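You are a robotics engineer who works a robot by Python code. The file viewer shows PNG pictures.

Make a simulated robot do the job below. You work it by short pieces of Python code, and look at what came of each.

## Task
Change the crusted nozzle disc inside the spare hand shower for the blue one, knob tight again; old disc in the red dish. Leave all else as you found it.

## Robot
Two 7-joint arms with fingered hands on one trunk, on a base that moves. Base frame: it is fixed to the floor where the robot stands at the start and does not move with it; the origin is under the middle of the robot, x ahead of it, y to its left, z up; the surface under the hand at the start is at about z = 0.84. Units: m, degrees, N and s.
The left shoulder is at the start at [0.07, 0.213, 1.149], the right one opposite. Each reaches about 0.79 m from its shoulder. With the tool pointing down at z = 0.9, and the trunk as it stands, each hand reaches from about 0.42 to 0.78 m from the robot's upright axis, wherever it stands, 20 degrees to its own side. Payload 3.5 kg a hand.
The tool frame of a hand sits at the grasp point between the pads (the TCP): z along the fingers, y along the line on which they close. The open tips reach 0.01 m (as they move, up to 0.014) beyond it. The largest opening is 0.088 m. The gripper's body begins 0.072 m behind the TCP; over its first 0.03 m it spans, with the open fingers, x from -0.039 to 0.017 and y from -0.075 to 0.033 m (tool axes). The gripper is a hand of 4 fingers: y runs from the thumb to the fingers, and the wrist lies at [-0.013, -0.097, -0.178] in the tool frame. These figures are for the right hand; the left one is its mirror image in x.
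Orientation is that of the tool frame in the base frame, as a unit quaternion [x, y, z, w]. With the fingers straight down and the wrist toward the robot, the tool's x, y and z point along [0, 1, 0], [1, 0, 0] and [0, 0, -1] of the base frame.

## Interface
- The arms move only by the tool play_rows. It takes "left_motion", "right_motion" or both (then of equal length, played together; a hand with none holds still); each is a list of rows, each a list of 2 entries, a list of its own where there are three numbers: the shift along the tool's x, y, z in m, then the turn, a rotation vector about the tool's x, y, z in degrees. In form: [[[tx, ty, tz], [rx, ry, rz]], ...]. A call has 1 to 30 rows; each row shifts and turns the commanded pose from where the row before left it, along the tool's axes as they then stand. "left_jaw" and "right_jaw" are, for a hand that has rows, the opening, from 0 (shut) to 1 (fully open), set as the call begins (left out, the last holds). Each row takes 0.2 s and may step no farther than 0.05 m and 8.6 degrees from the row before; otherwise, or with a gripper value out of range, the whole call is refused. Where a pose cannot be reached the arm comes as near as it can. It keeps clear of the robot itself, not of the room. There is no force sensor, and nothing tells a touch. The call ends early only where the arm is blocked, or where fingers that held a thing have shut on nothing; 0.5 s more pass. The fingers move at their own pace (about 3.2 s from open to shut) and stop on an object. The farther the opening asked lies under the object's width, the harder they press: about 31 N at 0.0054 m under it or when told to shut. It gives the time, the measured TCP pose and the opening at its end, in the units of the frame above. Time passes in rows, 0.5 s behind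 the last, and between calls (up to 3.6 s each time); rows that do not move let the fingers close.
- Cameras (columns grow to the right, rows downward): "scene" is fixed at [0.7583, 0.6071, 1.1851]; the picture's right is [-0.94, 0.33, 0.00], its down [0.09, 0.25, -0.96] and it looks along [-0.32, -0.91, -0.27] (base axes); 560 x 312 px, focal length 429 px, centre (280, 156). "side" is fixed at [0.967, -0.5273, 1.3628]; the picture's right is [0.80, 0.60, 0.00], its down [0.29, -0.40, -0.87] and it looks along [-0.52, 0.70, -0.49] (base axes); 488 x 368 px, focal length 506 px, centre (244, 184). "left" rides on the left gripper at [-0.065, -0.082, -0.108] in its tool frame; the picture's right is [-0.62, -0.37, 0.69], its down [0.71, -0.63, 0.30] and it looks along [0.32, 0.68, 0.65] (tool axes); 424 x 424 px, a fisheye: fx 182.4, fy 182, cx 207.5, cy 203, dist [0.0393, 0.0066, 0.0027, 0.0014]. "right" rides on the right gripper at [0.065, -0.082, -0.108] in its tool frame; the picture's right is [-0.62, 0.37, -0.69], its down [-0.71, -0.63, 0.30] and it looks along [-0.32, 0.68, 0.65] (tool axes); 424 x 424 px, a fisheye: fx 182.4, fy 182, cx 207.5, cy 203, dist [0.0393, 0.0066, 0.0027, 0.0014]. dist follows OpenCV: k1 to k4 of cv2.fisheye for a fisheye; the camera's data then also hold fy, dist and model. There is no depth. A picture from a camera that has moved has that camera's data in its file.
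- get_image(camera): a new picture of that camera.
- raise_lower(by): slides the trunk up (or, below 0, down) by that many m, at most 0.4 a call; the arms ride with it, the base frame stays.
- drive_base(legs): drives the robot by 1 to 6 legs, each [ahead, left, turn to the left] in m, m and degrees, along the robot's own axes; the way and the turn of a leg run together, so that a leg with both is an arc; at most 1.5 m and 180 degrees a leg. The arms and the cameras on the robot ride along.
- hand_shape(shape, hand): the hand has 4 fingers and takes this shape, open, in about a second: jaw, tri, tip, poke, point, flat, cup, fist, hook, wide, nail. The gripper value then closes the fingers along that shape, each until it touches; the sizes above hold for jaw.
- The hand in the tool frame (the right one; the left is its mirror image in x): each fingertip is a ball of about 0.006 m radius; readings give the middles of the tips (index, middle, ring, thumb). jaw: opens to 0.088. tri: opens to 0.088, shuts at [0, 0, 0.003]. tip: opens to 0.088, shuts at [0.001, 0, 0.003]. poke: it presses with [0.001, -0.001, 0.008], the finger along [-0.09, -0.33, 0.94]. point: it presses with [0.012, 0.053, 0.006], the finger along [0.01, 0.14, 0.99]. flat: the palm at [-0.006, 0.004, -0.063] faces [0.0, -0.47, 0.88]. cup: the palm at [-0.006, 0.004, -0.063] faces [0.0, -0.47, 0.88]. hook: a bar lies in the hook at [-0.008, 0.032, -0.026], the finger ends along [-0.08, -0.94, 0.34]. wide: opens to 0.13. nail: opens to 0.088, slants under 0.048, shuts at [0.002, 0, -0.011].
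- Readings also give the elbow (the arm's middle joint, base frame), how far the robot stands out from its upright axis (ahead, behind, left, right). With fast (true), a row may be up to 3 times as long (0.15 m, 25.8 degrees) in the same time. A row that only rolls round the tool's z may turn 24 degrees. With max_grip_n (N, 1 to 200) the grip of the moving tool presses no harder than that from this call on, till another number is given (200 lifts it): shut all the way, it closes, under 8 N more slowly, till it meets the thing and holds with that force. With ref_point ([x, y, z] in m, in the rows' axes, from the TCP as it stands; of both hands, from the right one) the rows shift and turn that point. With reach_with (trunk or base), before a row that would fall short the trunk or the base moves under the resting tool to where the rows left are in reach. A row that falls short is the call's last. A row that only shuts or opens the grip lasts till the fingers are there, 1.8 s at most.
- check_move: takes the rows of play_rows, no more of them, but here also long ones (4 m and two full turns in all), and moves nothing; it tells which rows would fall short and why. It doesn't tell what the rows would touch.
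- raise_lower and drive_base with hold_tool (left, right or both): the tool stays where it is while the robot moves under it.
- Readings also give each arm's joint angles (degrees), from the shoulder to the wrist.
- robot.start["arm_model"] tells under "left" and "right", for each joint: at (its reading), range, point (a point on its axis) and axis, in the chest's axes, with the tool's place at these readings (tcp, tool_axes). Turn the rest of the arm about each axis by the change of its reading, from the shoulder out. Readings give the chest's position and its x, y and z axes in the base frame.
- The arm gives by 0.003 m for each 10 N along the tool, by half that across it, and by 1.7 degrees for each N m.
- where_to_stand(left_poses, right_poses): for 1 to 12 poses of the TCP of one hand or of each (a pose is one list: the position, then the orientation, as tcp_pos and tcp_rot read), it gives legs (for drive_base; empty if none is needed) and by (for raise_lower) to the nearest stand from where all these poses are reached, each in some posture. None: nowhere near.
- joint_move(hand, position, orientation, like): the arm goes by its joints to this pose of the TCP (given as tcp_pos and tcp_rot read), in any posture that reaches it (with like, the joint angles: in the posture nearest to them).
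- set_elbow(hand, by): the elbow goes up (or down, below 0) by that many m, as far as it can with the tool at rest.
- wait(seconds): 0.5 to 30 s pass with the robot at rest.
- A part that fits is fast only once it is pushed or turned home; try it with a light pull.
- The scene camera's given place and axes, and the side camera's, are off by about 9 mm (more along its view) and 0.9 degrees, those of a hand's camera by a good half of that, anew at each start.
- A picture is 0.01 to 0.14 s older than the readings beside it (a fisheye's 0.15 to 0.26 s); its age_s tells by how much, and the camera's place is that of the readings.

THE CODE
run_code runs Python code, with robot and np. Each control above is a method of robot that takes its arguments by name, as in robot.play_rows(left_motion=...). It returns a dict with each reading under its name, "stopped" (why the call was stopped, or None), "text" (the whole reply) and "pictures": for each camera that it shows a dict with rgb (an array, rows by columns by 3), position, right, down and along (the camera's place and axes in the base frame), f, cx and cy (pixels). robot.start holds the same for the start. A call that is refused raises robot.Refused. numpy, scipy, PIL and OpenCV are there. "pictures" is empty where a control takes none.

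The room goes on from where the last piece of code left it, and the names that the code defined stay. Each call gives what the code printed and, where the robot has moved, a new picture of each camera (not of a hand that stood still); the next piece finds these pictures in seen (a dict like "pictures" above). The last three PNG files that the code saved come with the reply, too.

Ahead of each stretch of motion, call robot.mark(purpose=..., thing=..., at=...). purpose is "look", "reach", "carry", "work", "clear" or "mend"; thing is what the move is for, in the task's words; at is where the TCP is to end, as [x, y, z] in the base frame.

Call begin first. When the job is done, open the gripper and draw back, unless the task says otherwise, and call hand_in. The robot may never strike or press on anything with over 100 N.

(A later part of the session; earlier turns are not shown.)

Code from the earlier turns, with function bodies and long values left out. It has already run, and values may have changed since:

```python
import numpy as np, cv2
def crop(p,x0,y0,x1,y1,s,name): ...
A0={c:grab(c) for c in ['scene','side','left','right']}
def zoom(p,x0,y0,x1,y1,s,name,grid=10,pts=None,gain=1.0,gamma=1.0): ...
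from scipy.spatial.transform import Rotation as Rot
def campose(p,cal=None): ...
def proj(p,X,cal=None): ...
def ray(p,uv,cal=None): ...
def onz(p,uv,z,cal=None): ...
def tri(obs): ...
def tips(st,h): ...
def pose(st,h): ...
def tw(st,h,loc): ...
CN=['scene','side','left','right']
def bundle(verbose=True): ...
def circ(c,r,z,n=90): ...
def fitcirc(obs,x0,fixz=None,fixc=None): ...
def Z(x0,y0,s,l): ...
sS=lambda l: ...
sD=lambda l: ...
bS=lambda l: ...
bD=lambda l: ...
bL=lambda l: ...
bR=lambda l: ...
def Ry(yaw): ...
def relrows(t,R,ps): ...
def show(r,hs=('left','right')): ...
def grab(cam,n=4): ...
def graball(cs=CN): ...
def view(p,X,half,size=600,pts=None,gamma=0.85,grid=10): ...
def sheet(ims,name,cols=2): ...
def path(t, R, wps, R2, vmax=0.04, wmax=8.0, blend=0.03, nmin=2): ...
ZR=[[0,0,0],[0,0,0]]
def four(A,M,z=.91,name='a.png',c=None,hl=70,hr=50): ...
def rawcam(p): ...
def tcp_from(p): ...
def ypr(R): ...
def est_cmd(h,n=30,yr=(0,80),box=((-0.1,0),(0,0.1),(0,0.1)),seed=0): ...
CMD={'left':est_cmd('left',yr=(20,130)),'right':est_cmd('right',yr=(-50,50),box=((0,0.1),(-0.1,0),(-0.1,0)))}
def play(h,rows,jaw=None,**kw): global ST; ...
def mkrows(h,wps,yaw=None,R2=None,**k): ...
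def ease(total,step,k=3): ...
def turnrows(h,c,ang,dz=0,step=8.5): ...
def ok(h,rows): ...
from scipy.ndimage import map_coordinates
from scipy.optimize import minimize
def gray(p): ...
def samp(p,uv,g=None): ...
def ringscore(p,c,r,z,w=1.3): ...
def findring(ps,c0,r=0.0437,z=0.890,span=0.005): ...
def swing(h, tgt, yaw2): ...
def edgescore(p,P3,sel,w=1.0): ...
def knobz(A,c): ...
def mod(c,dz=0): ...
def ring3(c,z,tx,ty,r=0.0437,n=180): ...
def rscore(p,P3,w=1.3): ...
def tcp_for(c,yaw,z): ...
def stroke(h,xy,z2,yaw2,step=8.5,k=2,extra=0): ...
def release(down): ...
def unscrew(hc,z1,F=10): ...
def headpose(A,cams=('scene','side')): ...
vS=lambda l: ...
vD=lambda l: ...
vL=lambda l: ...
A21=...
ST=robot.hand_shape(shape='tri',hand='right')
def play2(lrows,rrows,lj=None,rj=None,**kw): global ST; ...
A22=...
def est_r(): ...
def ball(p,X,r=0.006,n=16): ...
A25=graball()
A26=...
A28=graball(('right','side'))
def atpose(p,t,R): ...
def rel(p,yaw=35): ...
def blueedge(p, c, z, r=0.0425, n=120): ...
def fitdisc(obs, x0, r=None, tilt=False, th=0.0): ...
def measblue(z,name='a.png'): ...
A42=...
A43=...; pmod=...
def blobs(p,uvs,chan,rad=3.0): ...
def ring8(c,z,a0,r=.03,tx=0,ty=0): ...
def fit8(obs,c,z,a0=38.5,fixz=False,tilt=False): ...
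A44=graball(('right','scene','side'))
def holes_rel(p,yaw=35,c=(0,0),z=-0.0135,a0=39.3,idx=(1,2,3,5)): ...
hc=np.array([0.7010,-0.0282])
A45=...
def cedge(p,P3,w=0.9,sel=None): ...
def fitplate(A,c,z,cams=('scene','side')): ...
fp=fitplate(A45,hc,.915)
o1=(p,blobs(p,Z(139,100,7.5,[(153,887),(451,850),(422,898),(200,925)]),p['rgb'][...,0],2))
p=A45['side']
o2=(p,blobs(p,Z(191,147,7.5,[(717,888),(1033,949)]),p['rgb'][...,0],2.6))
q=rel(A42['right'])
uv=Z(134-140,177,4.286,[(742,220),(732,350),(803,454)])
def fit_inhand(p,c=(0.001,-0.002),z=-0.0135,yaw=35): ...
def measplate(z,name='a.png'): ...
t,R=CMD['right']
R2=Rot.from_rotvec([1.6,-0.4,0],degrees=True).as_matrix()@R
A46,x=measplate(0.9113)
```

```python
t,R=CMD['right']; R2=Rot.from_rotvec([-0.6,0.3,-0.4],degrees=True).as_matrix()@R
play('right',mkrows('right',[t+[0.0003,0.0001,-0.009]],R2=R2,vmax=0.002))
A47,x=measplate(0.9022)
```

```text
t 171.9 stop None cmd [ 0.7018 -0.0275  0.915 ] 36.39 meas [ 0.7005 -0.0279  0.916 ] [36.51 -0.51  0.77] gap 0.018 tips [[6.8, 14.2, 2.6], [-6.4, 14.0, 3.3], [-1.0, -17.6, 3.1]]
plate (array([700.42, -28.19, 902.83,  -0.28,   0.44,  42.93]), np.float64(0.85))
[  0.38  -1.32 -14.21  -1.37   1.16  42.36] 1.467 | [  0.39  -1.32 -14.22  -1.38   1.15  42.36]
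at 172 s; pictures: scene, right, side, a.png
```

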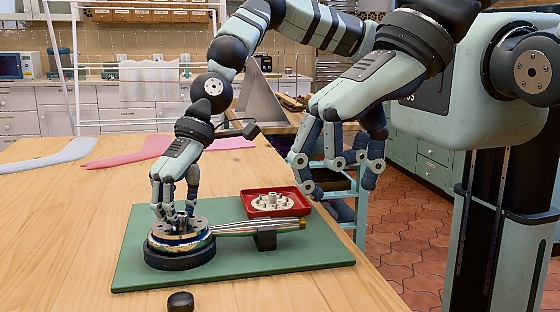

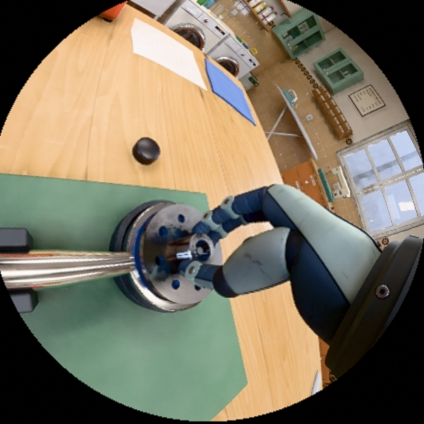

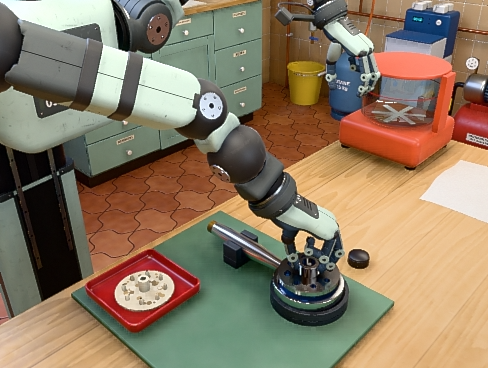

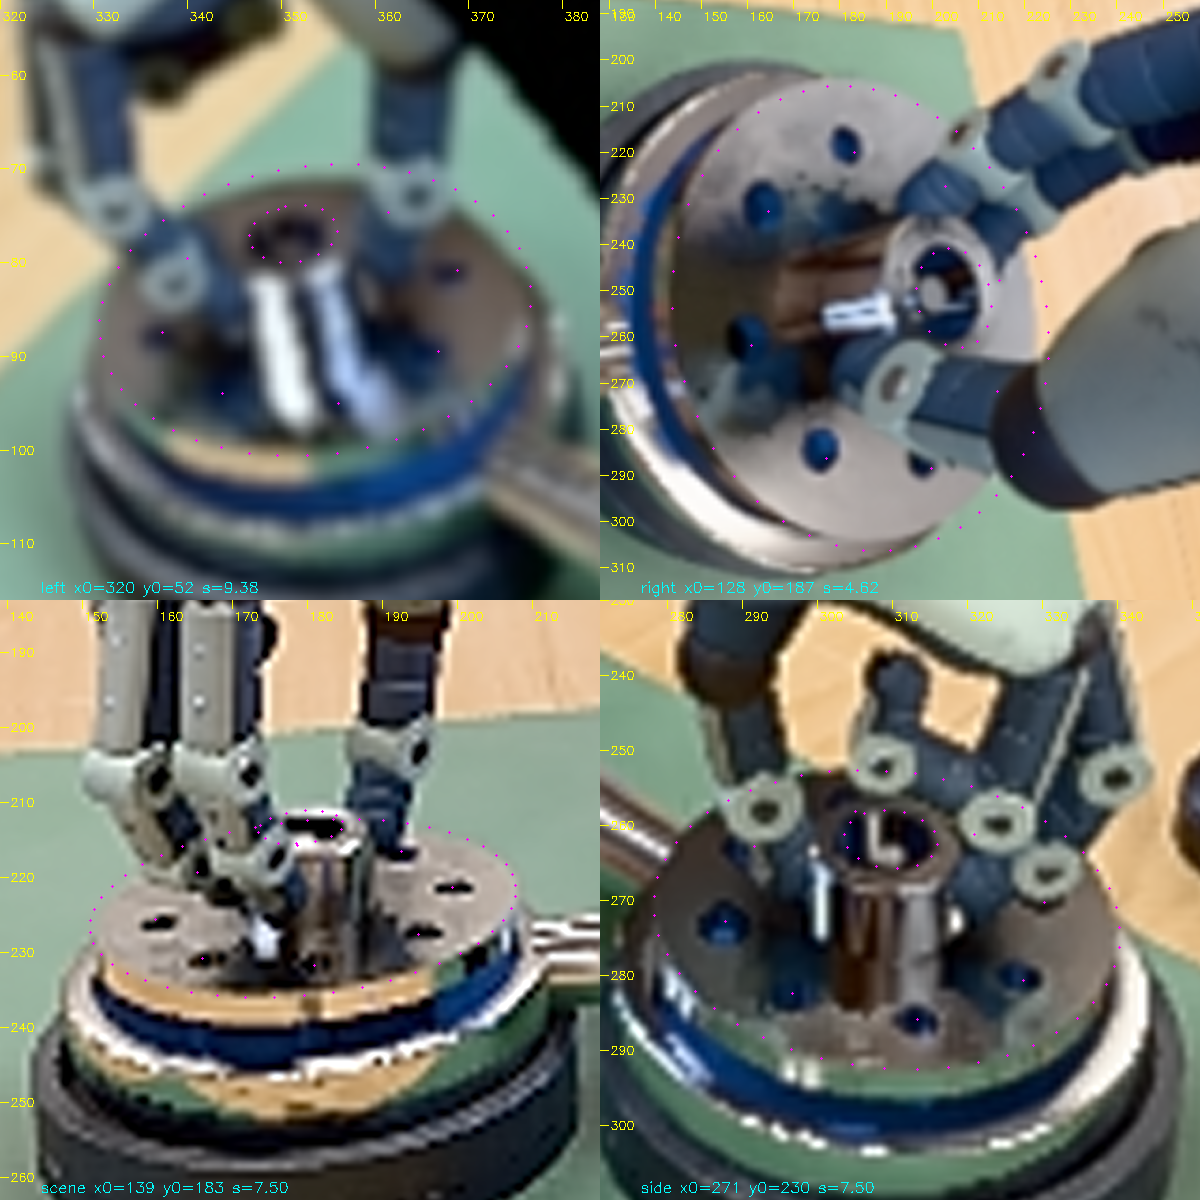

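```python
t,R=CMD['right']
play('right',mkrows('right',[t+[0.0003,0,-0.0095]],vmax=0.0022))
A48,x=measplate(0.8935,'b.png')
if abs(x[2]-0.8933)<0.0012:
    t,R=CMD['right']
    play('right',mkrows('right',[t+[0,0,-0.0042]],vmax=0.002))
    A49=graball(); print(headpose(A49)); four(A49,pmod(hc,.8897,41.1),z=0.9,hl=32,hr=65)
```

```text
t 173.6 stop None cmd [ 0.7021 -0.0275  0.9055] 36.39 meas [ 0.7015 -0.0266  0.9063] [36.51 -0.61  0.82] gap 0.018 tips [[6.8, 14.2, 2.6], [-6.4, 14.0, 3.3], [-1.0, -17.6, 3.1]]
plate (array([700.87, -28.72, 893.53,  -0.71,   0.5 ,  43.23]), np.float64(0.964))
[  0.92  -1.34 -13.74   1.52   1.02  42.91] 1.638 | [  0.92  -1.34 -13.74   1.54   1.04  42.88]
t 174.8 stop None cmd [ 0.7021 -0.0275  0.9013] 36.39 meas [ 0.7007 -0.0266  0.9017] [36.51 -0.51  0.77] gap 0.0192 tips [[6.8, 14.2, 2.6], [-7.9, 13.8, 3.0], [-1.0, -17.6, 3.1]]
(array([701. , -27.9, 889.9,   0.3,   1.1]), np.float64(0.219))
at 175 s; pictures: scene, right, side, b.png, a.png
```

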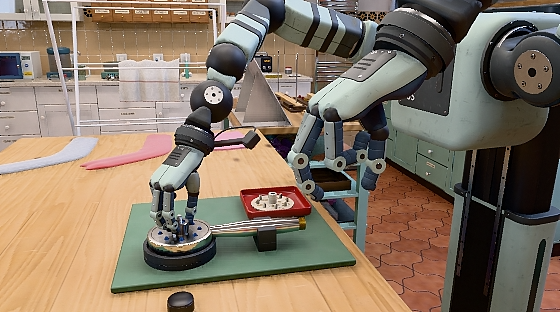

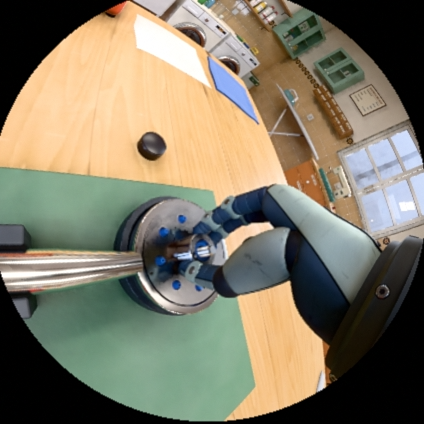

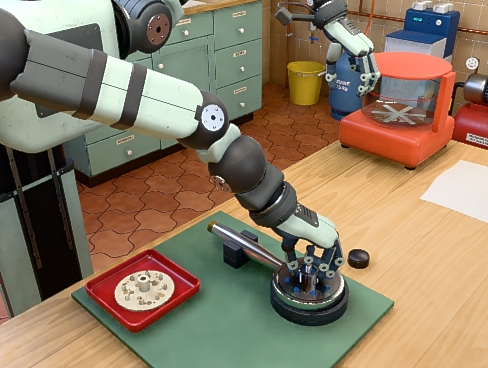

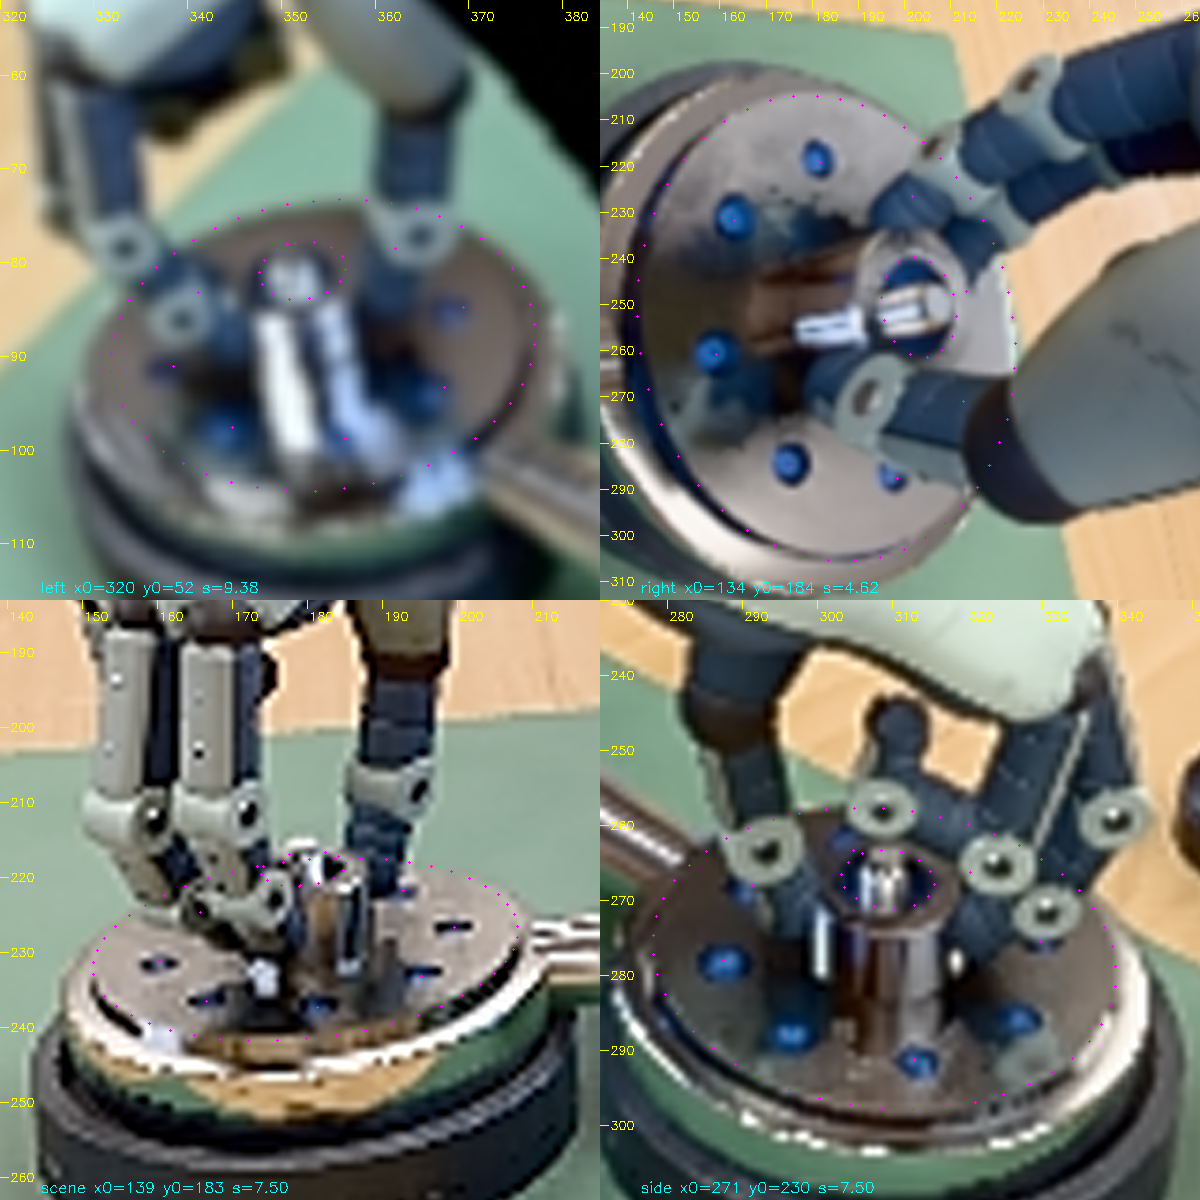

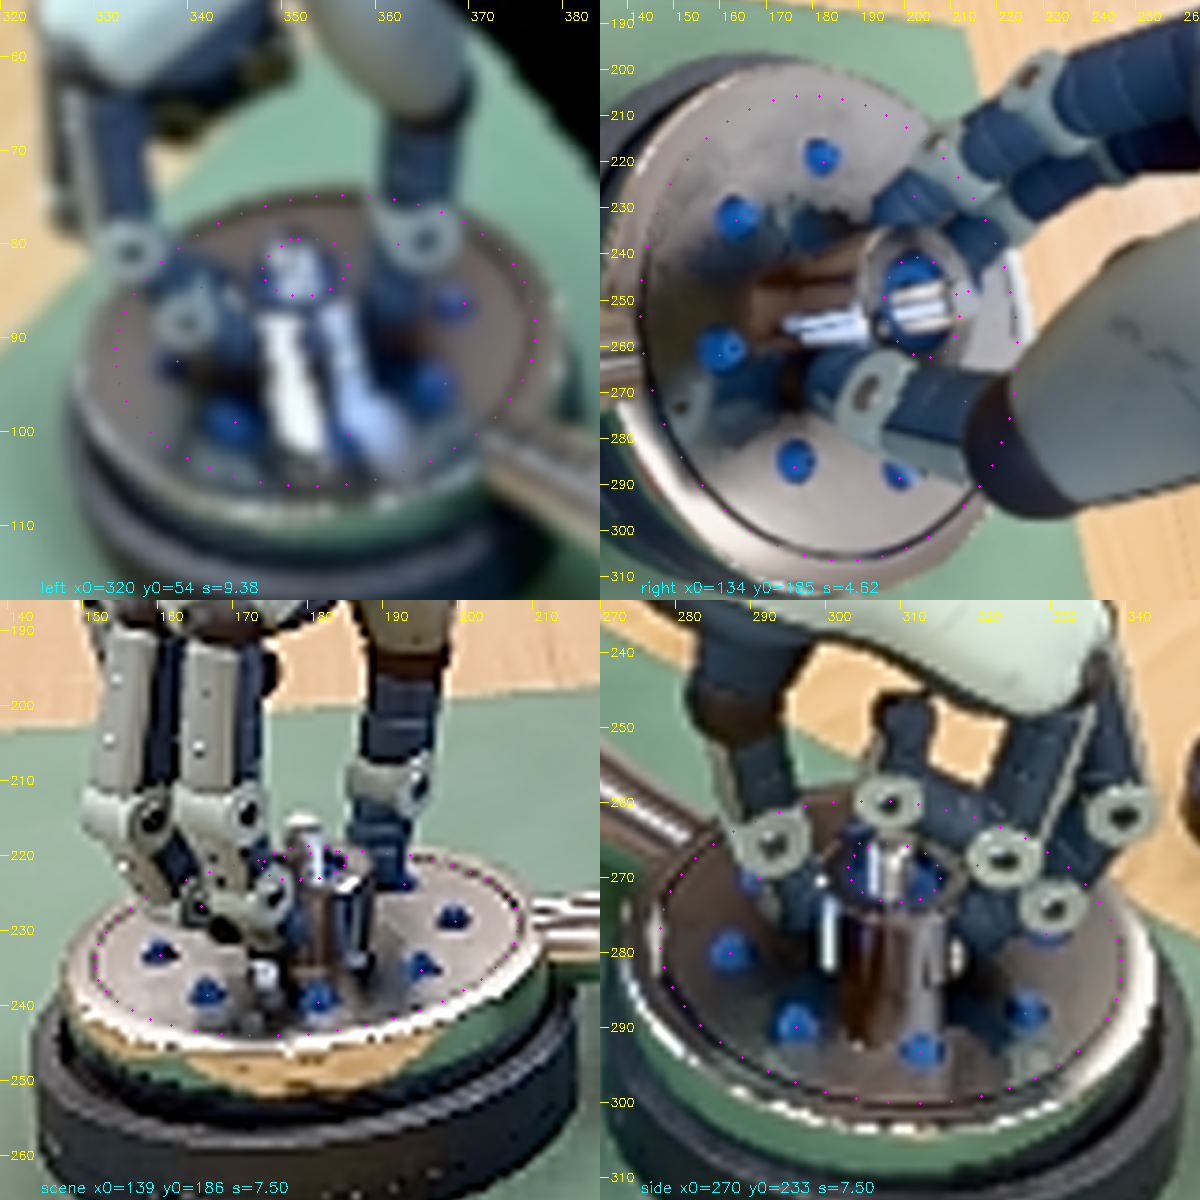

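```python
def darkc(p,X,rad,thr=95):
    u,v=proj(p,X)[0]; ys,xs=np.mgrid[:p['rgb'].shape[0],:p['rgb'].shape[1]]; m=(np.hypot(xs+.5-u,ys+.5-v)<rad)&(p['rgb'][...,0]-p['rgb'][...,2]<45)
    return np.array([xs[m].mean()+.5,ys[m].mean()+.5])
K0=[0.7197,0.103,0.851]
for nm,p,rad in (('side',A49['side'],16),('left',A49['left'],14),('right',A49['right'],22),('right',A43['right'],13)): print(nm,onz(p,darkc(p,K0,rad),0.8512))
KC=onz(A49['side'],darkc(A49['side'],K0,16),0.8512)[0,:2]
robot.mark(purpose='clear',thing='face plate of the hand shower',at=[0.63,-0.28,1.04])
play('right',[ZR],jaw=0.39)
CMD['left']=est_cmd('left',yr=(-30,10),box=((0,0.1),(-0.05,0.02),(-0.1,0)))
t,R=CMD['right']
INH=np.array([0.0008,-0.0015,0])
rrows=mkrows('right',[(t[0],t[1],0.97),(0.63,-0.28,1.04)],yaw=10,blend=0.04)
k=tcp_for(KC,10,0.885)
lrows=[ZR]*3+mkrows('left',[(k[0],k[1],0.95),k],yaw=10,blend=0.05)
robot.mark(purpose='reach',thing='knob of the hand shower',at=[*KC,0.8545])
if play2(lrows,rrows):
    A50={c:grab(c,6) for c in CN}; print(headpose(A50))
    T=CMD['left'][0]+np.array(ST['left_fingertips'])[[0,1,3]]@CMD['left'][1].T
    sheet([view(A50[c],[*KC,.865],hf,pts=np.vstack([ball(A50[c],x) for x in T]+[circ(KC,.017,.858,24)])) for c,hf in (('left',50),('scene',40),('side',35))]+[view(A50['left'],[*hc,.89],75)],'a.png')
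    sheet([view(A[c],[*hc,.895],38) for c in ('scene','side') for A in (A22,A50)],'b.png')
```

```text
side [[0.7191 0.1019 0.8512]]
left [[0.72   0.1052 0.8512]]
right [[0.7184 0.103  0.8512]]
right [[0.7174 0.0977 0.8512]]
t 176.4 stop None cmd [ 0.7021 -0.0275  0.9013] 36.39 meas [ 0.7024 -0.0281  0.9011] [36.51 -0.51  0.77] gap 0.0336 tips [[6.3, 21.6, 4.0], [-7.1, 23.4, 2.6], [-0.2, -24.3, 3.5]]
left 30 [0.5902 0.2798 1.0599] [-0.03 -0.07  0.01] rms 0.9416341775602447 
 [[-0.008   0.0269  0.003 ]
 [ 0.0081  0.027   0.003 ]
 [ 0.021  -0.0061 -0.046 ]
 [ 0.0001 -0.0281  0.002 ]]
left cmd [0.7207 0.1014 0.885 ] [10.  0.  0.]
right cmd [ 0.63 -0.28  1.04] [10.  0.  0.]
t 180.2 stopped None base [0.1226, -0.0495, -0.3] chest [0.126, -0.0505, 1.1483]
left [0.7199 0.098  0.8826] ypr [9.73 0.24 0.1 ] gap 0.0425 q [117.9, 13.5, 36.7, 92.6, 40.8, 11.7, -3.1]
   tips [[-0.0077, 0.0269, 0.0028], [0.0076, 0.0269, 0.0034], [0.0211, -0.0062, -0.0457], [-0.0005, -0.0278, 0.0018]]
right [ 0.6305 -0.2824  1.0406] ypr [10.14  0.06  0.25] gap 0.0333 q [141.8, 50.9, 50.6, 116.1, 55.7, 0.1, -37.0]
   tips [[0.0063, 0.0216, 0.004], [-0.0071, 0.0234, 0.0026], [-0.0217, -0.0064, -0.0472], [-0.0002, -0.0243, 0.0035]]
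(array([700.2, -26.5, 888.9,   0.6,   1.1]), np.float64(0.181))
at 180 s; pictures: scene, right, left, side, a.png, b.png
```

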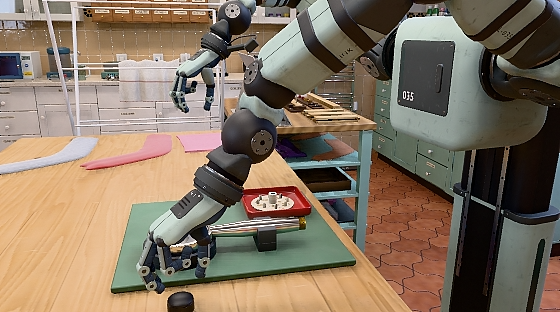

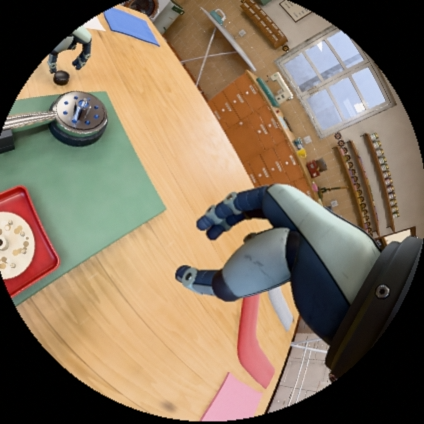

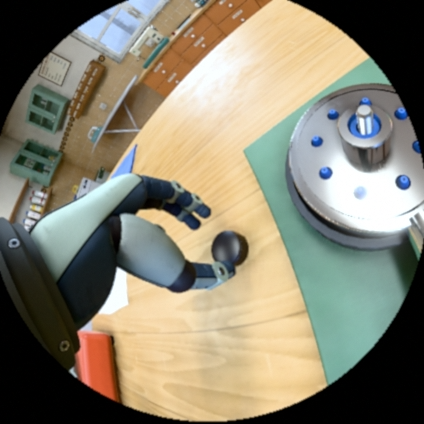

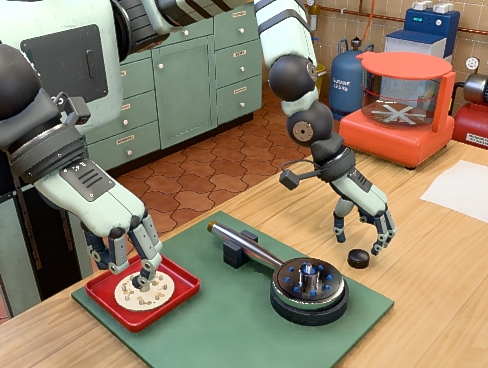

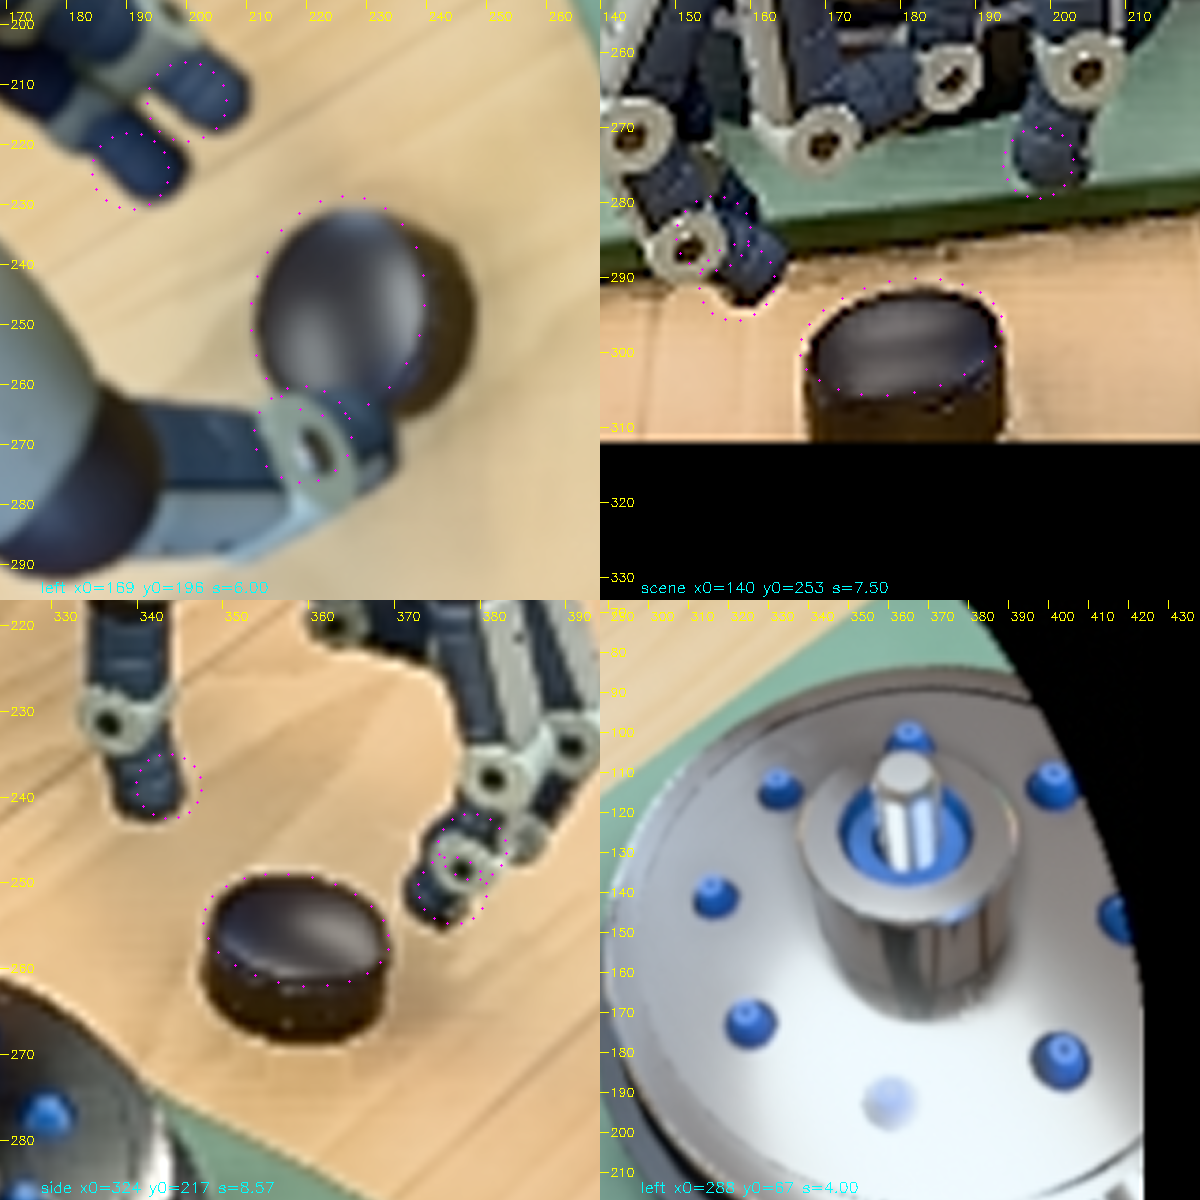

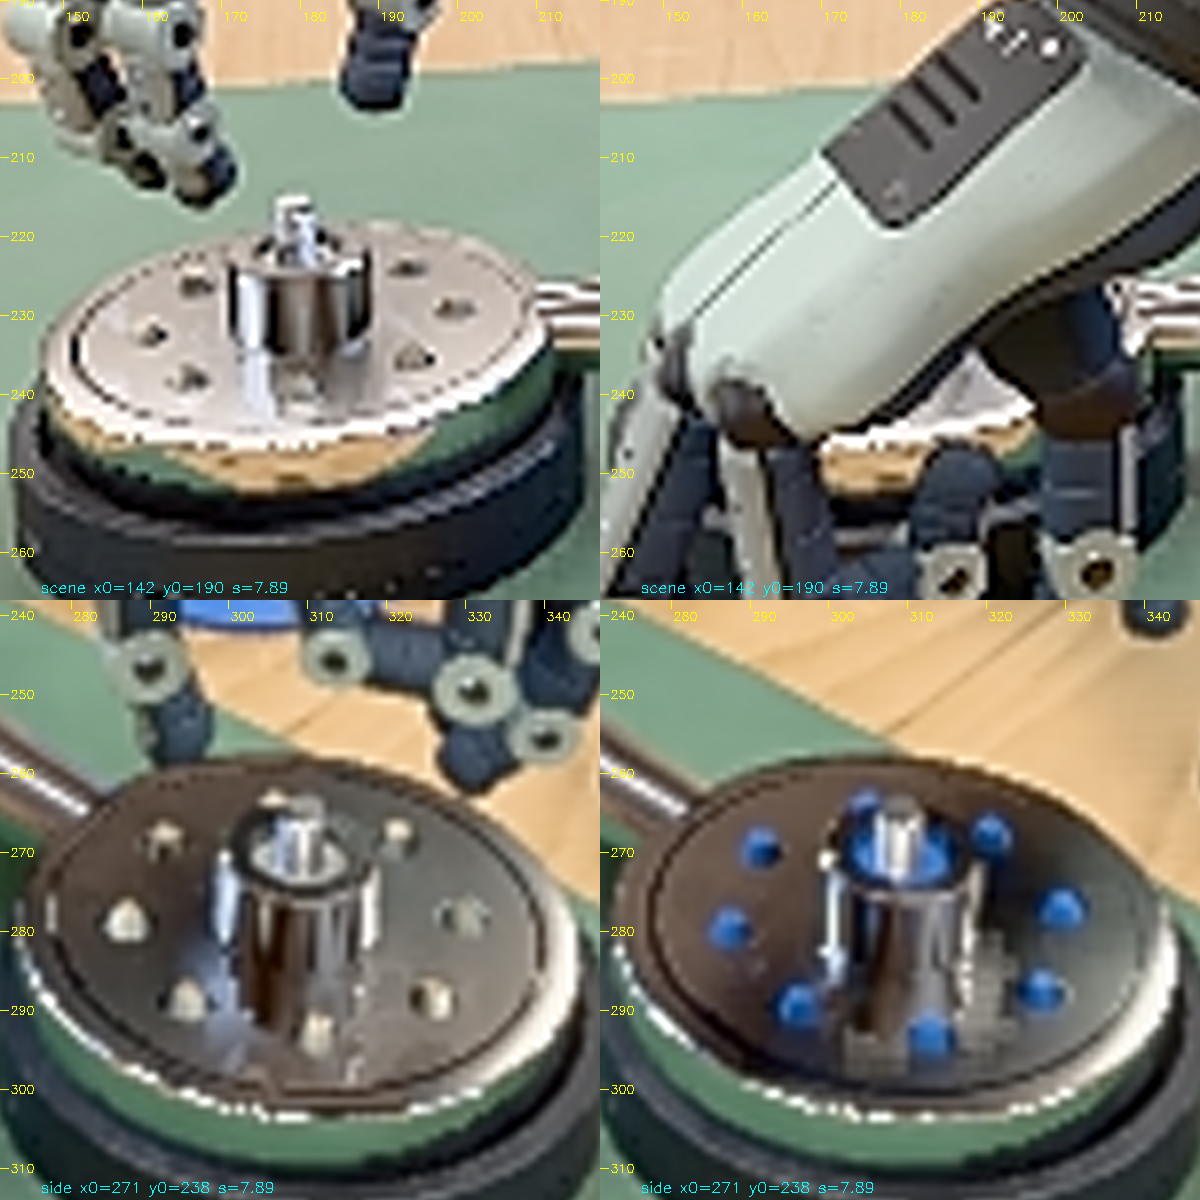

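```python
play('left',mkrows('left',[(0.7217,0.1034,0.873),(0.7217,0.1034,0.855)],yaw=10,vmax=0.009,blend=0.004))
play('left',[ZR],jaw=0.0,max_grip_n=10)
A51=graball(('left','scene','side'))
sheet([view(A[c],[*KC,.855],hf,400) for A in (A21,A51) for c,hf in (('left',40),('scene',30),('side',25))],'b.png',3)
```

```text
t 181.9 stop None cmd [0.7217 0.1034 0.855 ] 10.0 meas [0.7219 0.1025 0.8547] [9.82 0.24 0.1 ] gap 0.0425 tips [[-7.7, 26.9, 2.8], [7.6, 26.9, 3.4], [-0.5, -27.8, 1.8]]
t 183.6 stop None cmd [0.7217 0.1034 0.855 ] 10.0 meas [0.7219 0.1025 0.8547] [9.82 0.24 0.1 ] gap 0.0265 tips [[-8.1, 17.0, 2.1], [7.2, 18.1, 2.8], [0.2, -21.0, 2.6]]
at 184 s; pictures: scene, left, side, b.png
```

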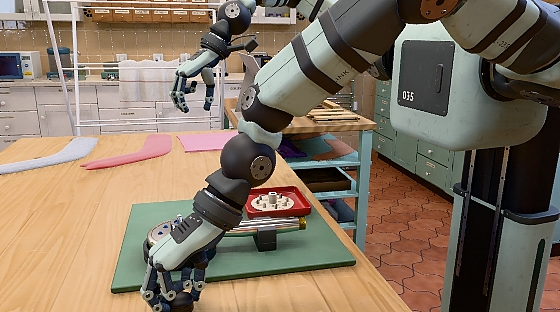

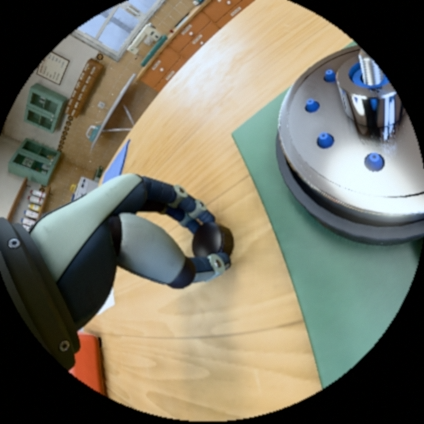

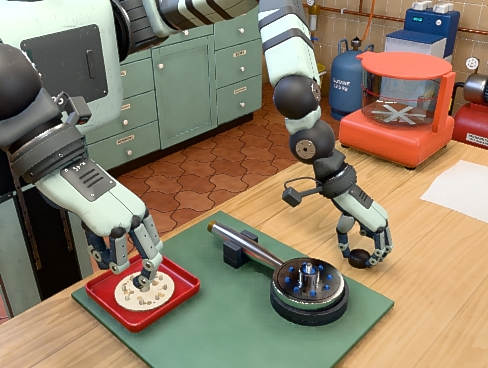

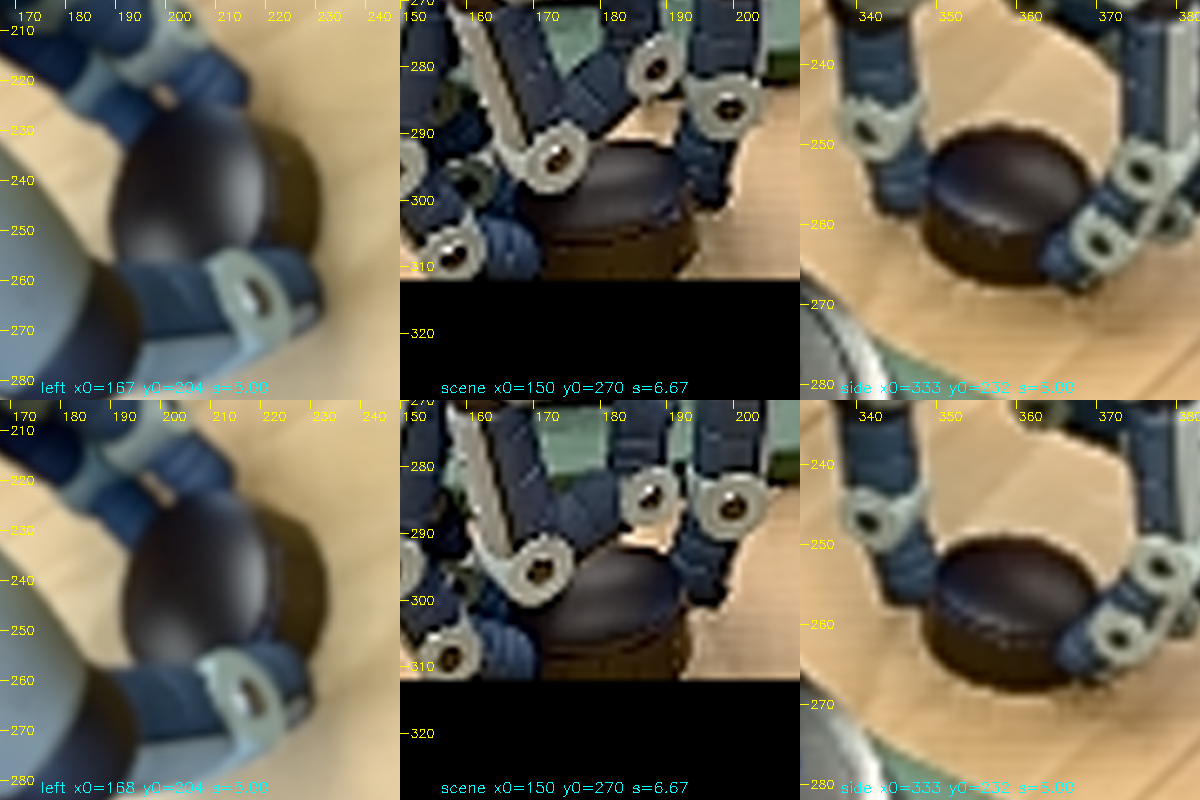

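```python
hc=np.array([0.7010,-0.0280])
k=tcp_for(hc,48,0.9325)
robot.mark(purpose='carry',thing='knob of the hand shower',at=[k[0],k[1],0.922])
rows=mkrows('left',[(0.7217,0.1034,0.948),(k[0],k[1],0.955),k],yaw=48,vmax=0.028,blend=0.035)
def knobsil(p,x,n=120):
    # silhouette of the knob: x = centre of its underside, tilt (slope in x, y)
    c=np.array(x[:3]); ax=np.array([-x[3],-x[4],1.]); ax/=np.linalg.norm(ax); r=0.017
    P=np.vstack([ring3((c+ax*h)[:2],(c+ax*h)[2],x[3]*rr,x[4]*rr,rr,n) for h,rr in ((0,r-0.0003),(0.012,r),(0.0143,r-0.0008))])
    uv=proj(p,P).astype(np.float32); hull=cv2.convexHull(uv*100)[:,0]/100; hull=np.vstack([hull,hull[:1]])
    s=np.r_[0,np.cumsum(np.linalg.norm(np.diff(hull,axis=0),axis=1))]; q=np.linspace(0,s[-1],n,endpoint=False)
    return np.c_[np.interp(q,s,hull[:,0]),np.interp(q,s,hull[:,1])]
def kview(p,x,half,size=600):
    u,v=proj(p,np.array(x[:3])+[0,0,0.002])[0]; x0=int(round(u-half)); y0=int(round(v-half))
    o=zoom(p,x0,y0,x0+2*half,y0+2*half,size/(2*half),None,pts=knobsil(p,x,50),gamma=0.7)
    cv2.putText(o,'%s x0=%d y0=%d s=%.2f'%(p['cam'],x0,y0,size/(2*half)),(40,size-8),0,0.5,(0,255,255),1); return o
if ok('left',rows):
    play('left',rows)
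    A52={c:grab(c,6) for c in CN}; print(headpose(A52))
    x=[*hc,.9215,0,0]
    sheet([kview(A52[c],x,hf) for c,hf in (('left',50),('right',25),('scene',20),('side',20))],'a.png')
```

```text
t 186.3 stop None cmd [ 0.7026 -0.0274  0.9325] 48.0 meas [ 0.7034 -0.0273  0.9314] [48.06  0.    0.  ] gap 0.0258 tips [[-7.9, 16.6, 2.2], [7.2, 18.1, 2.8], [0.0, -19.5, 1.9]]
(array([700.9, -28.2, 889.7,   0.3,   0.8]), np.float64(0.24))
at 186 s; pictures: scene, left, side, a.png
```

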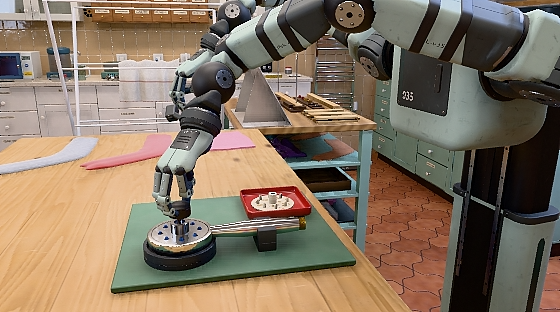

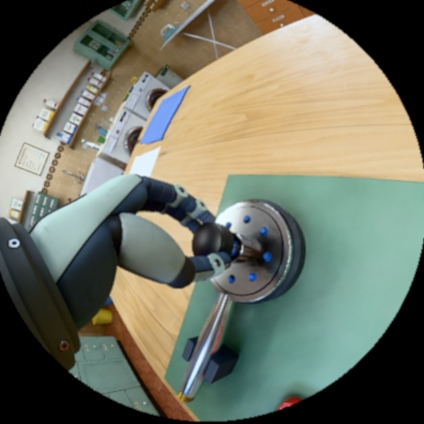

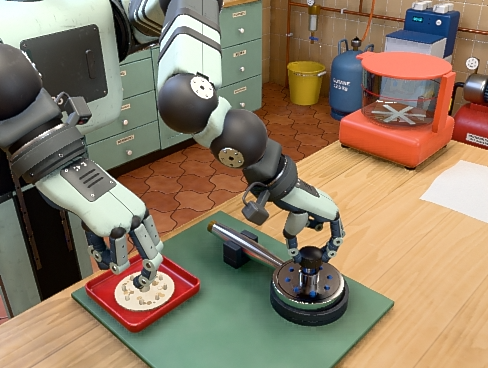

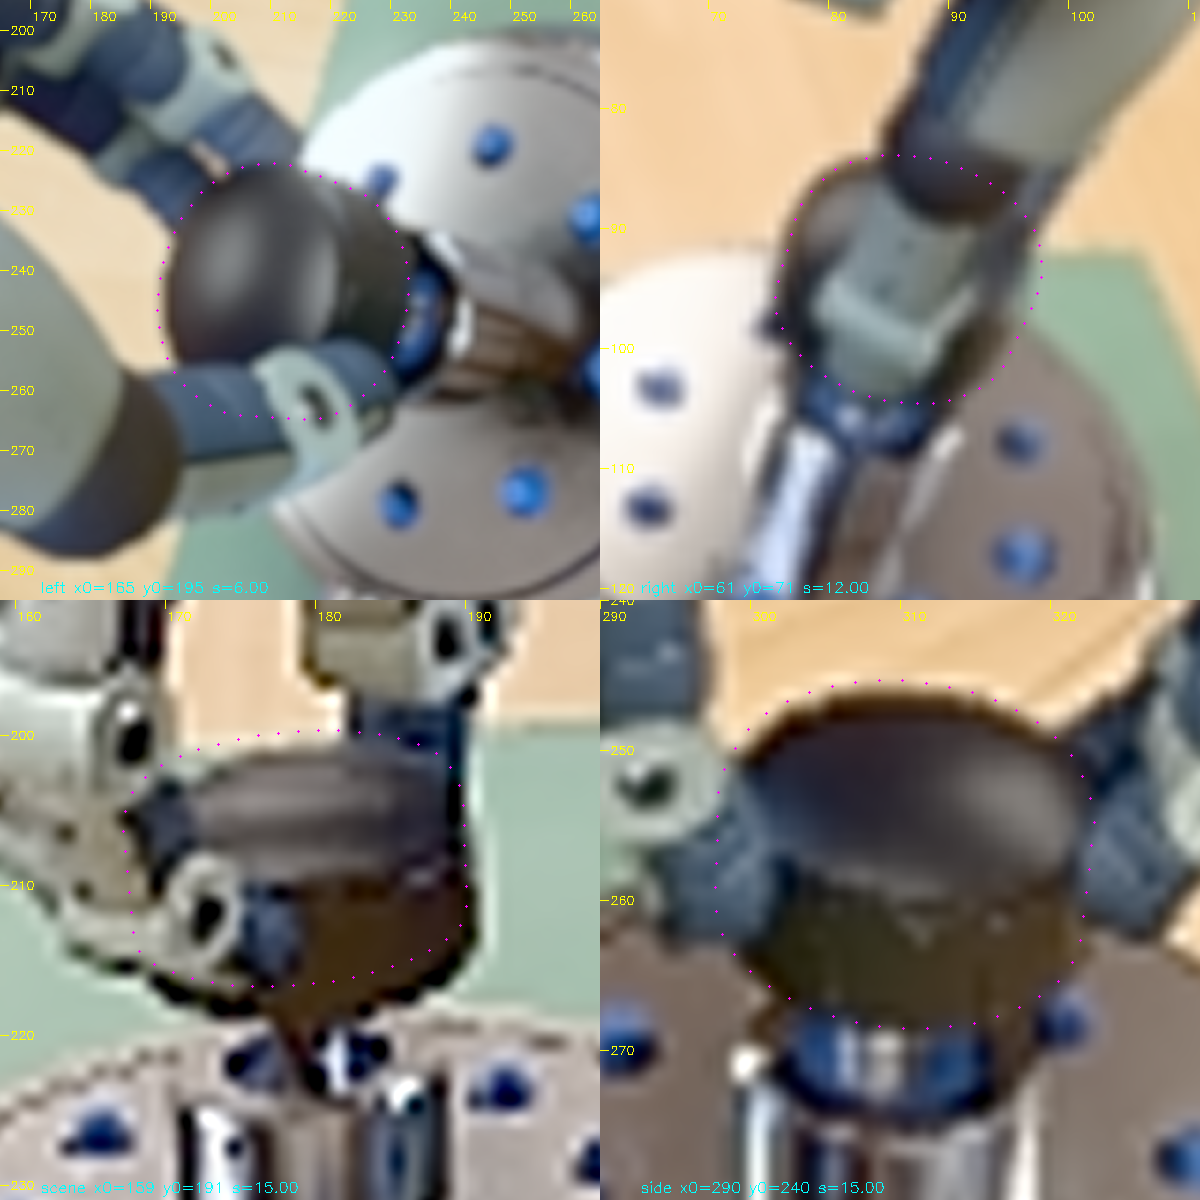

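```python
def fitknob(obs,x0):
    def f(x):
        res=[]
        for p,uv in obs:
            a=knobsil(p,x,240); t=np.roll(a,-1,0)-np.roll(a,1,0); t/=np.linalg.norm(t,axis=1)[:,None]
            i=np.argmin(((uv[:,None]-a[None])**2).sum(2),1); e=uv-a[i]; res+=list(e[:,0]*t[i,1]-e[:,1]*t[i,0])
        return np.r_[res,x[3:]*4]
    x=np.array(x0,float); st=np.array([2e-4]*3+[0.01]*2)
    for it in range(12):
        r0=f(x); J=np.array([(f(x+np.eye(5)[i]*st[i])-f(x-np.eye(5)[i]*st[i]))/(2*st[i]) for i in range(5)]).T; x=x-0.8*np.linalg.lstsq(J,r0,rcond=None)[0]
    print(np.round(x[:3]*1000,2),'tilt deg',np.round(np.degrees(x[3:]),1),'rms',round(float(np.std(f(x))),2)); return x
def kedges(p,x,arcs,w=3):
    a=knobsil(p,x,90); c=a.mean(0); t=np.roll(a,-1,0)-np.roll(a,1,0); t/=np.linalg.norm(t,axis=1)[:,None]; n=np.c_[t[:,1],-t[:,0]]; n*=np.sign(((a-c)*n).sum(1))[:,None]
    ang=np.degrees(np.arctan2(-(a-c)[:,1],(a-c)[:,0]))%360; g=p['rgb'].mean(2); s=np.arange(-w,w+.01,0.1); out=[]
    for q,d,an in zip(a,n,ang):
        if any((an-lo)%360<=(hi-lo)%360 for lo,hi in arcs):
            v=map_coordinates(g,[(q+s[:,None]*d)[:,1]-.5,(q+s[:,None]*d)[:,0]-.5],order=3); dv=v[10:]-v[:-10]; i=np.argmax(dv)
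            if dv[i]>20 and 0<i<len(dv)-1: out.append(q+d*s[i+5])
    return np.array(out)
x0=[.7024,-.0264,.907,0,0]
fitknob([(A0['scene'],kedges(A0['scene'],x0,[(0,359)])),(A0['side'],kedges(A0['side'],x0,[(0,359)]))],x0)
ARS={'scene':[(80,125),(285,10)],'side':[(48,138),(255,275)]}
fitknob([(A0[c],kedges(A0[c],x0,ARS[c])) for c in ARS],x0)
x0=[.700,-.0266,.9193,0,0]
ob=[(A52[c],kedges(A52[c],x0,ARS[c])) for c in ARS]; x=fitknob(ob,x0)
ob[1]=(ob[1][0],np.vstack([ob[1][1],Z(250,200,15,[(745,965),(768,1000),(1088,935),(1072,972),(1040,1000)])])); x=fitknob(ob,x0)
sheet([kview(A52[c],x,20) for c in ARS]+[kview(A0[c],[.7024,-.0264,.907,0,0],20) for c in ARS],'a.png')
```

```text
[702.2  -26.48 907.15] tilt deg [-2.4 -2. ] rms 0.46
[702.05 -26.12 907.27] tilt deg [-2.4 -3.2] rms 0.38
[700.19 -26.24 919.25] tilt deg [-0.2 -3.8] rms 0.24
[700.28 -26.3  919.26] tilt deg [ 1.1 -3.2] rms 0.24
at 186 s; pictures: a.png
```

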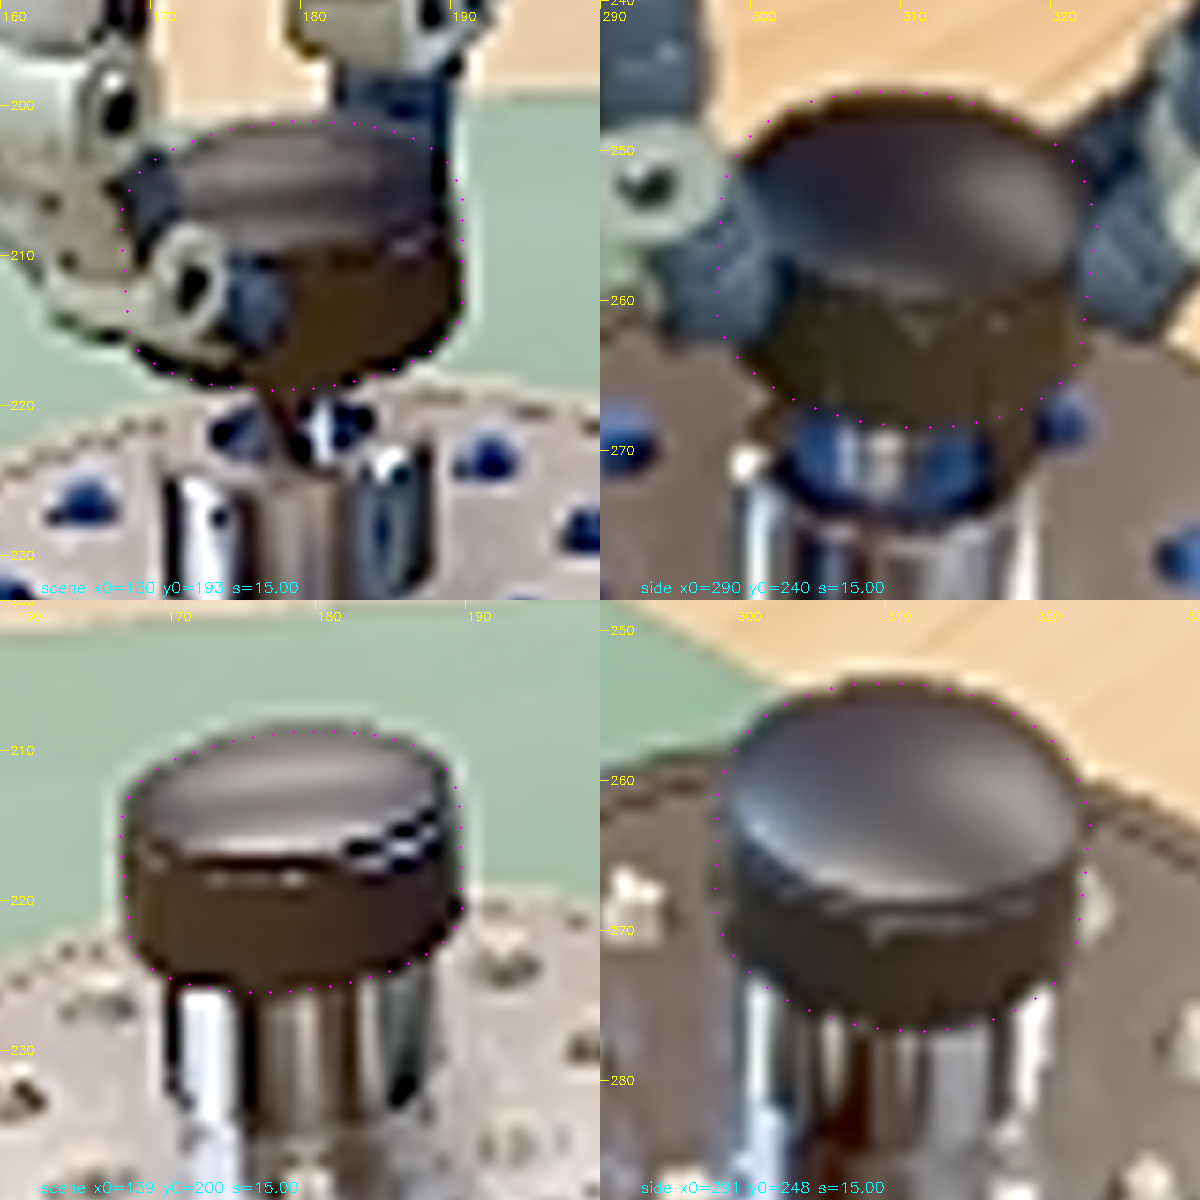

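```python
hc=np.array([0.7009,-0.0282])
def measknob(z,name='a.png'):
    A={c:grab(c,5) for c in CN}; x0=[*hc,z,0,0]
    x=fitknob([(A[c],kedges(A[c],x0,ARS[c])) for c in ARS],x0); print('head',headpose(A))
    sheet([kview(A[c],[*hc,x[2],0,0],hf) for c,hf in (('left',50),('right',25),('scene',20),('side',20))],name); return A,x
t,R=CMD['left']
play('left',mkrows('left',[t+[0.0003,-0.0013,-0.0015]]))
A53,x=measknob(0.918)
```

```text
t 187.8 stop None cmd [ 0.7029 -0.0287  0.931 ] 48.0 meas [ 0.7022 -0.0284  0.9321] [47.91 -0.15 -0.07] gap 0.0258 tips [[-7.9, 16.6, 2.2], [7.2, 18.1, 2.8], [0.0, -19.5, 1.9]]
[699.77 -27.24 918.79] tilt deg [-4.3 -4.8] rms 0.31
head (array([700.9, -27.7, 890. ,   0.3,   1. ]), np.float64(0.243))
at 188 s; pictures: scene, side, a.png
```

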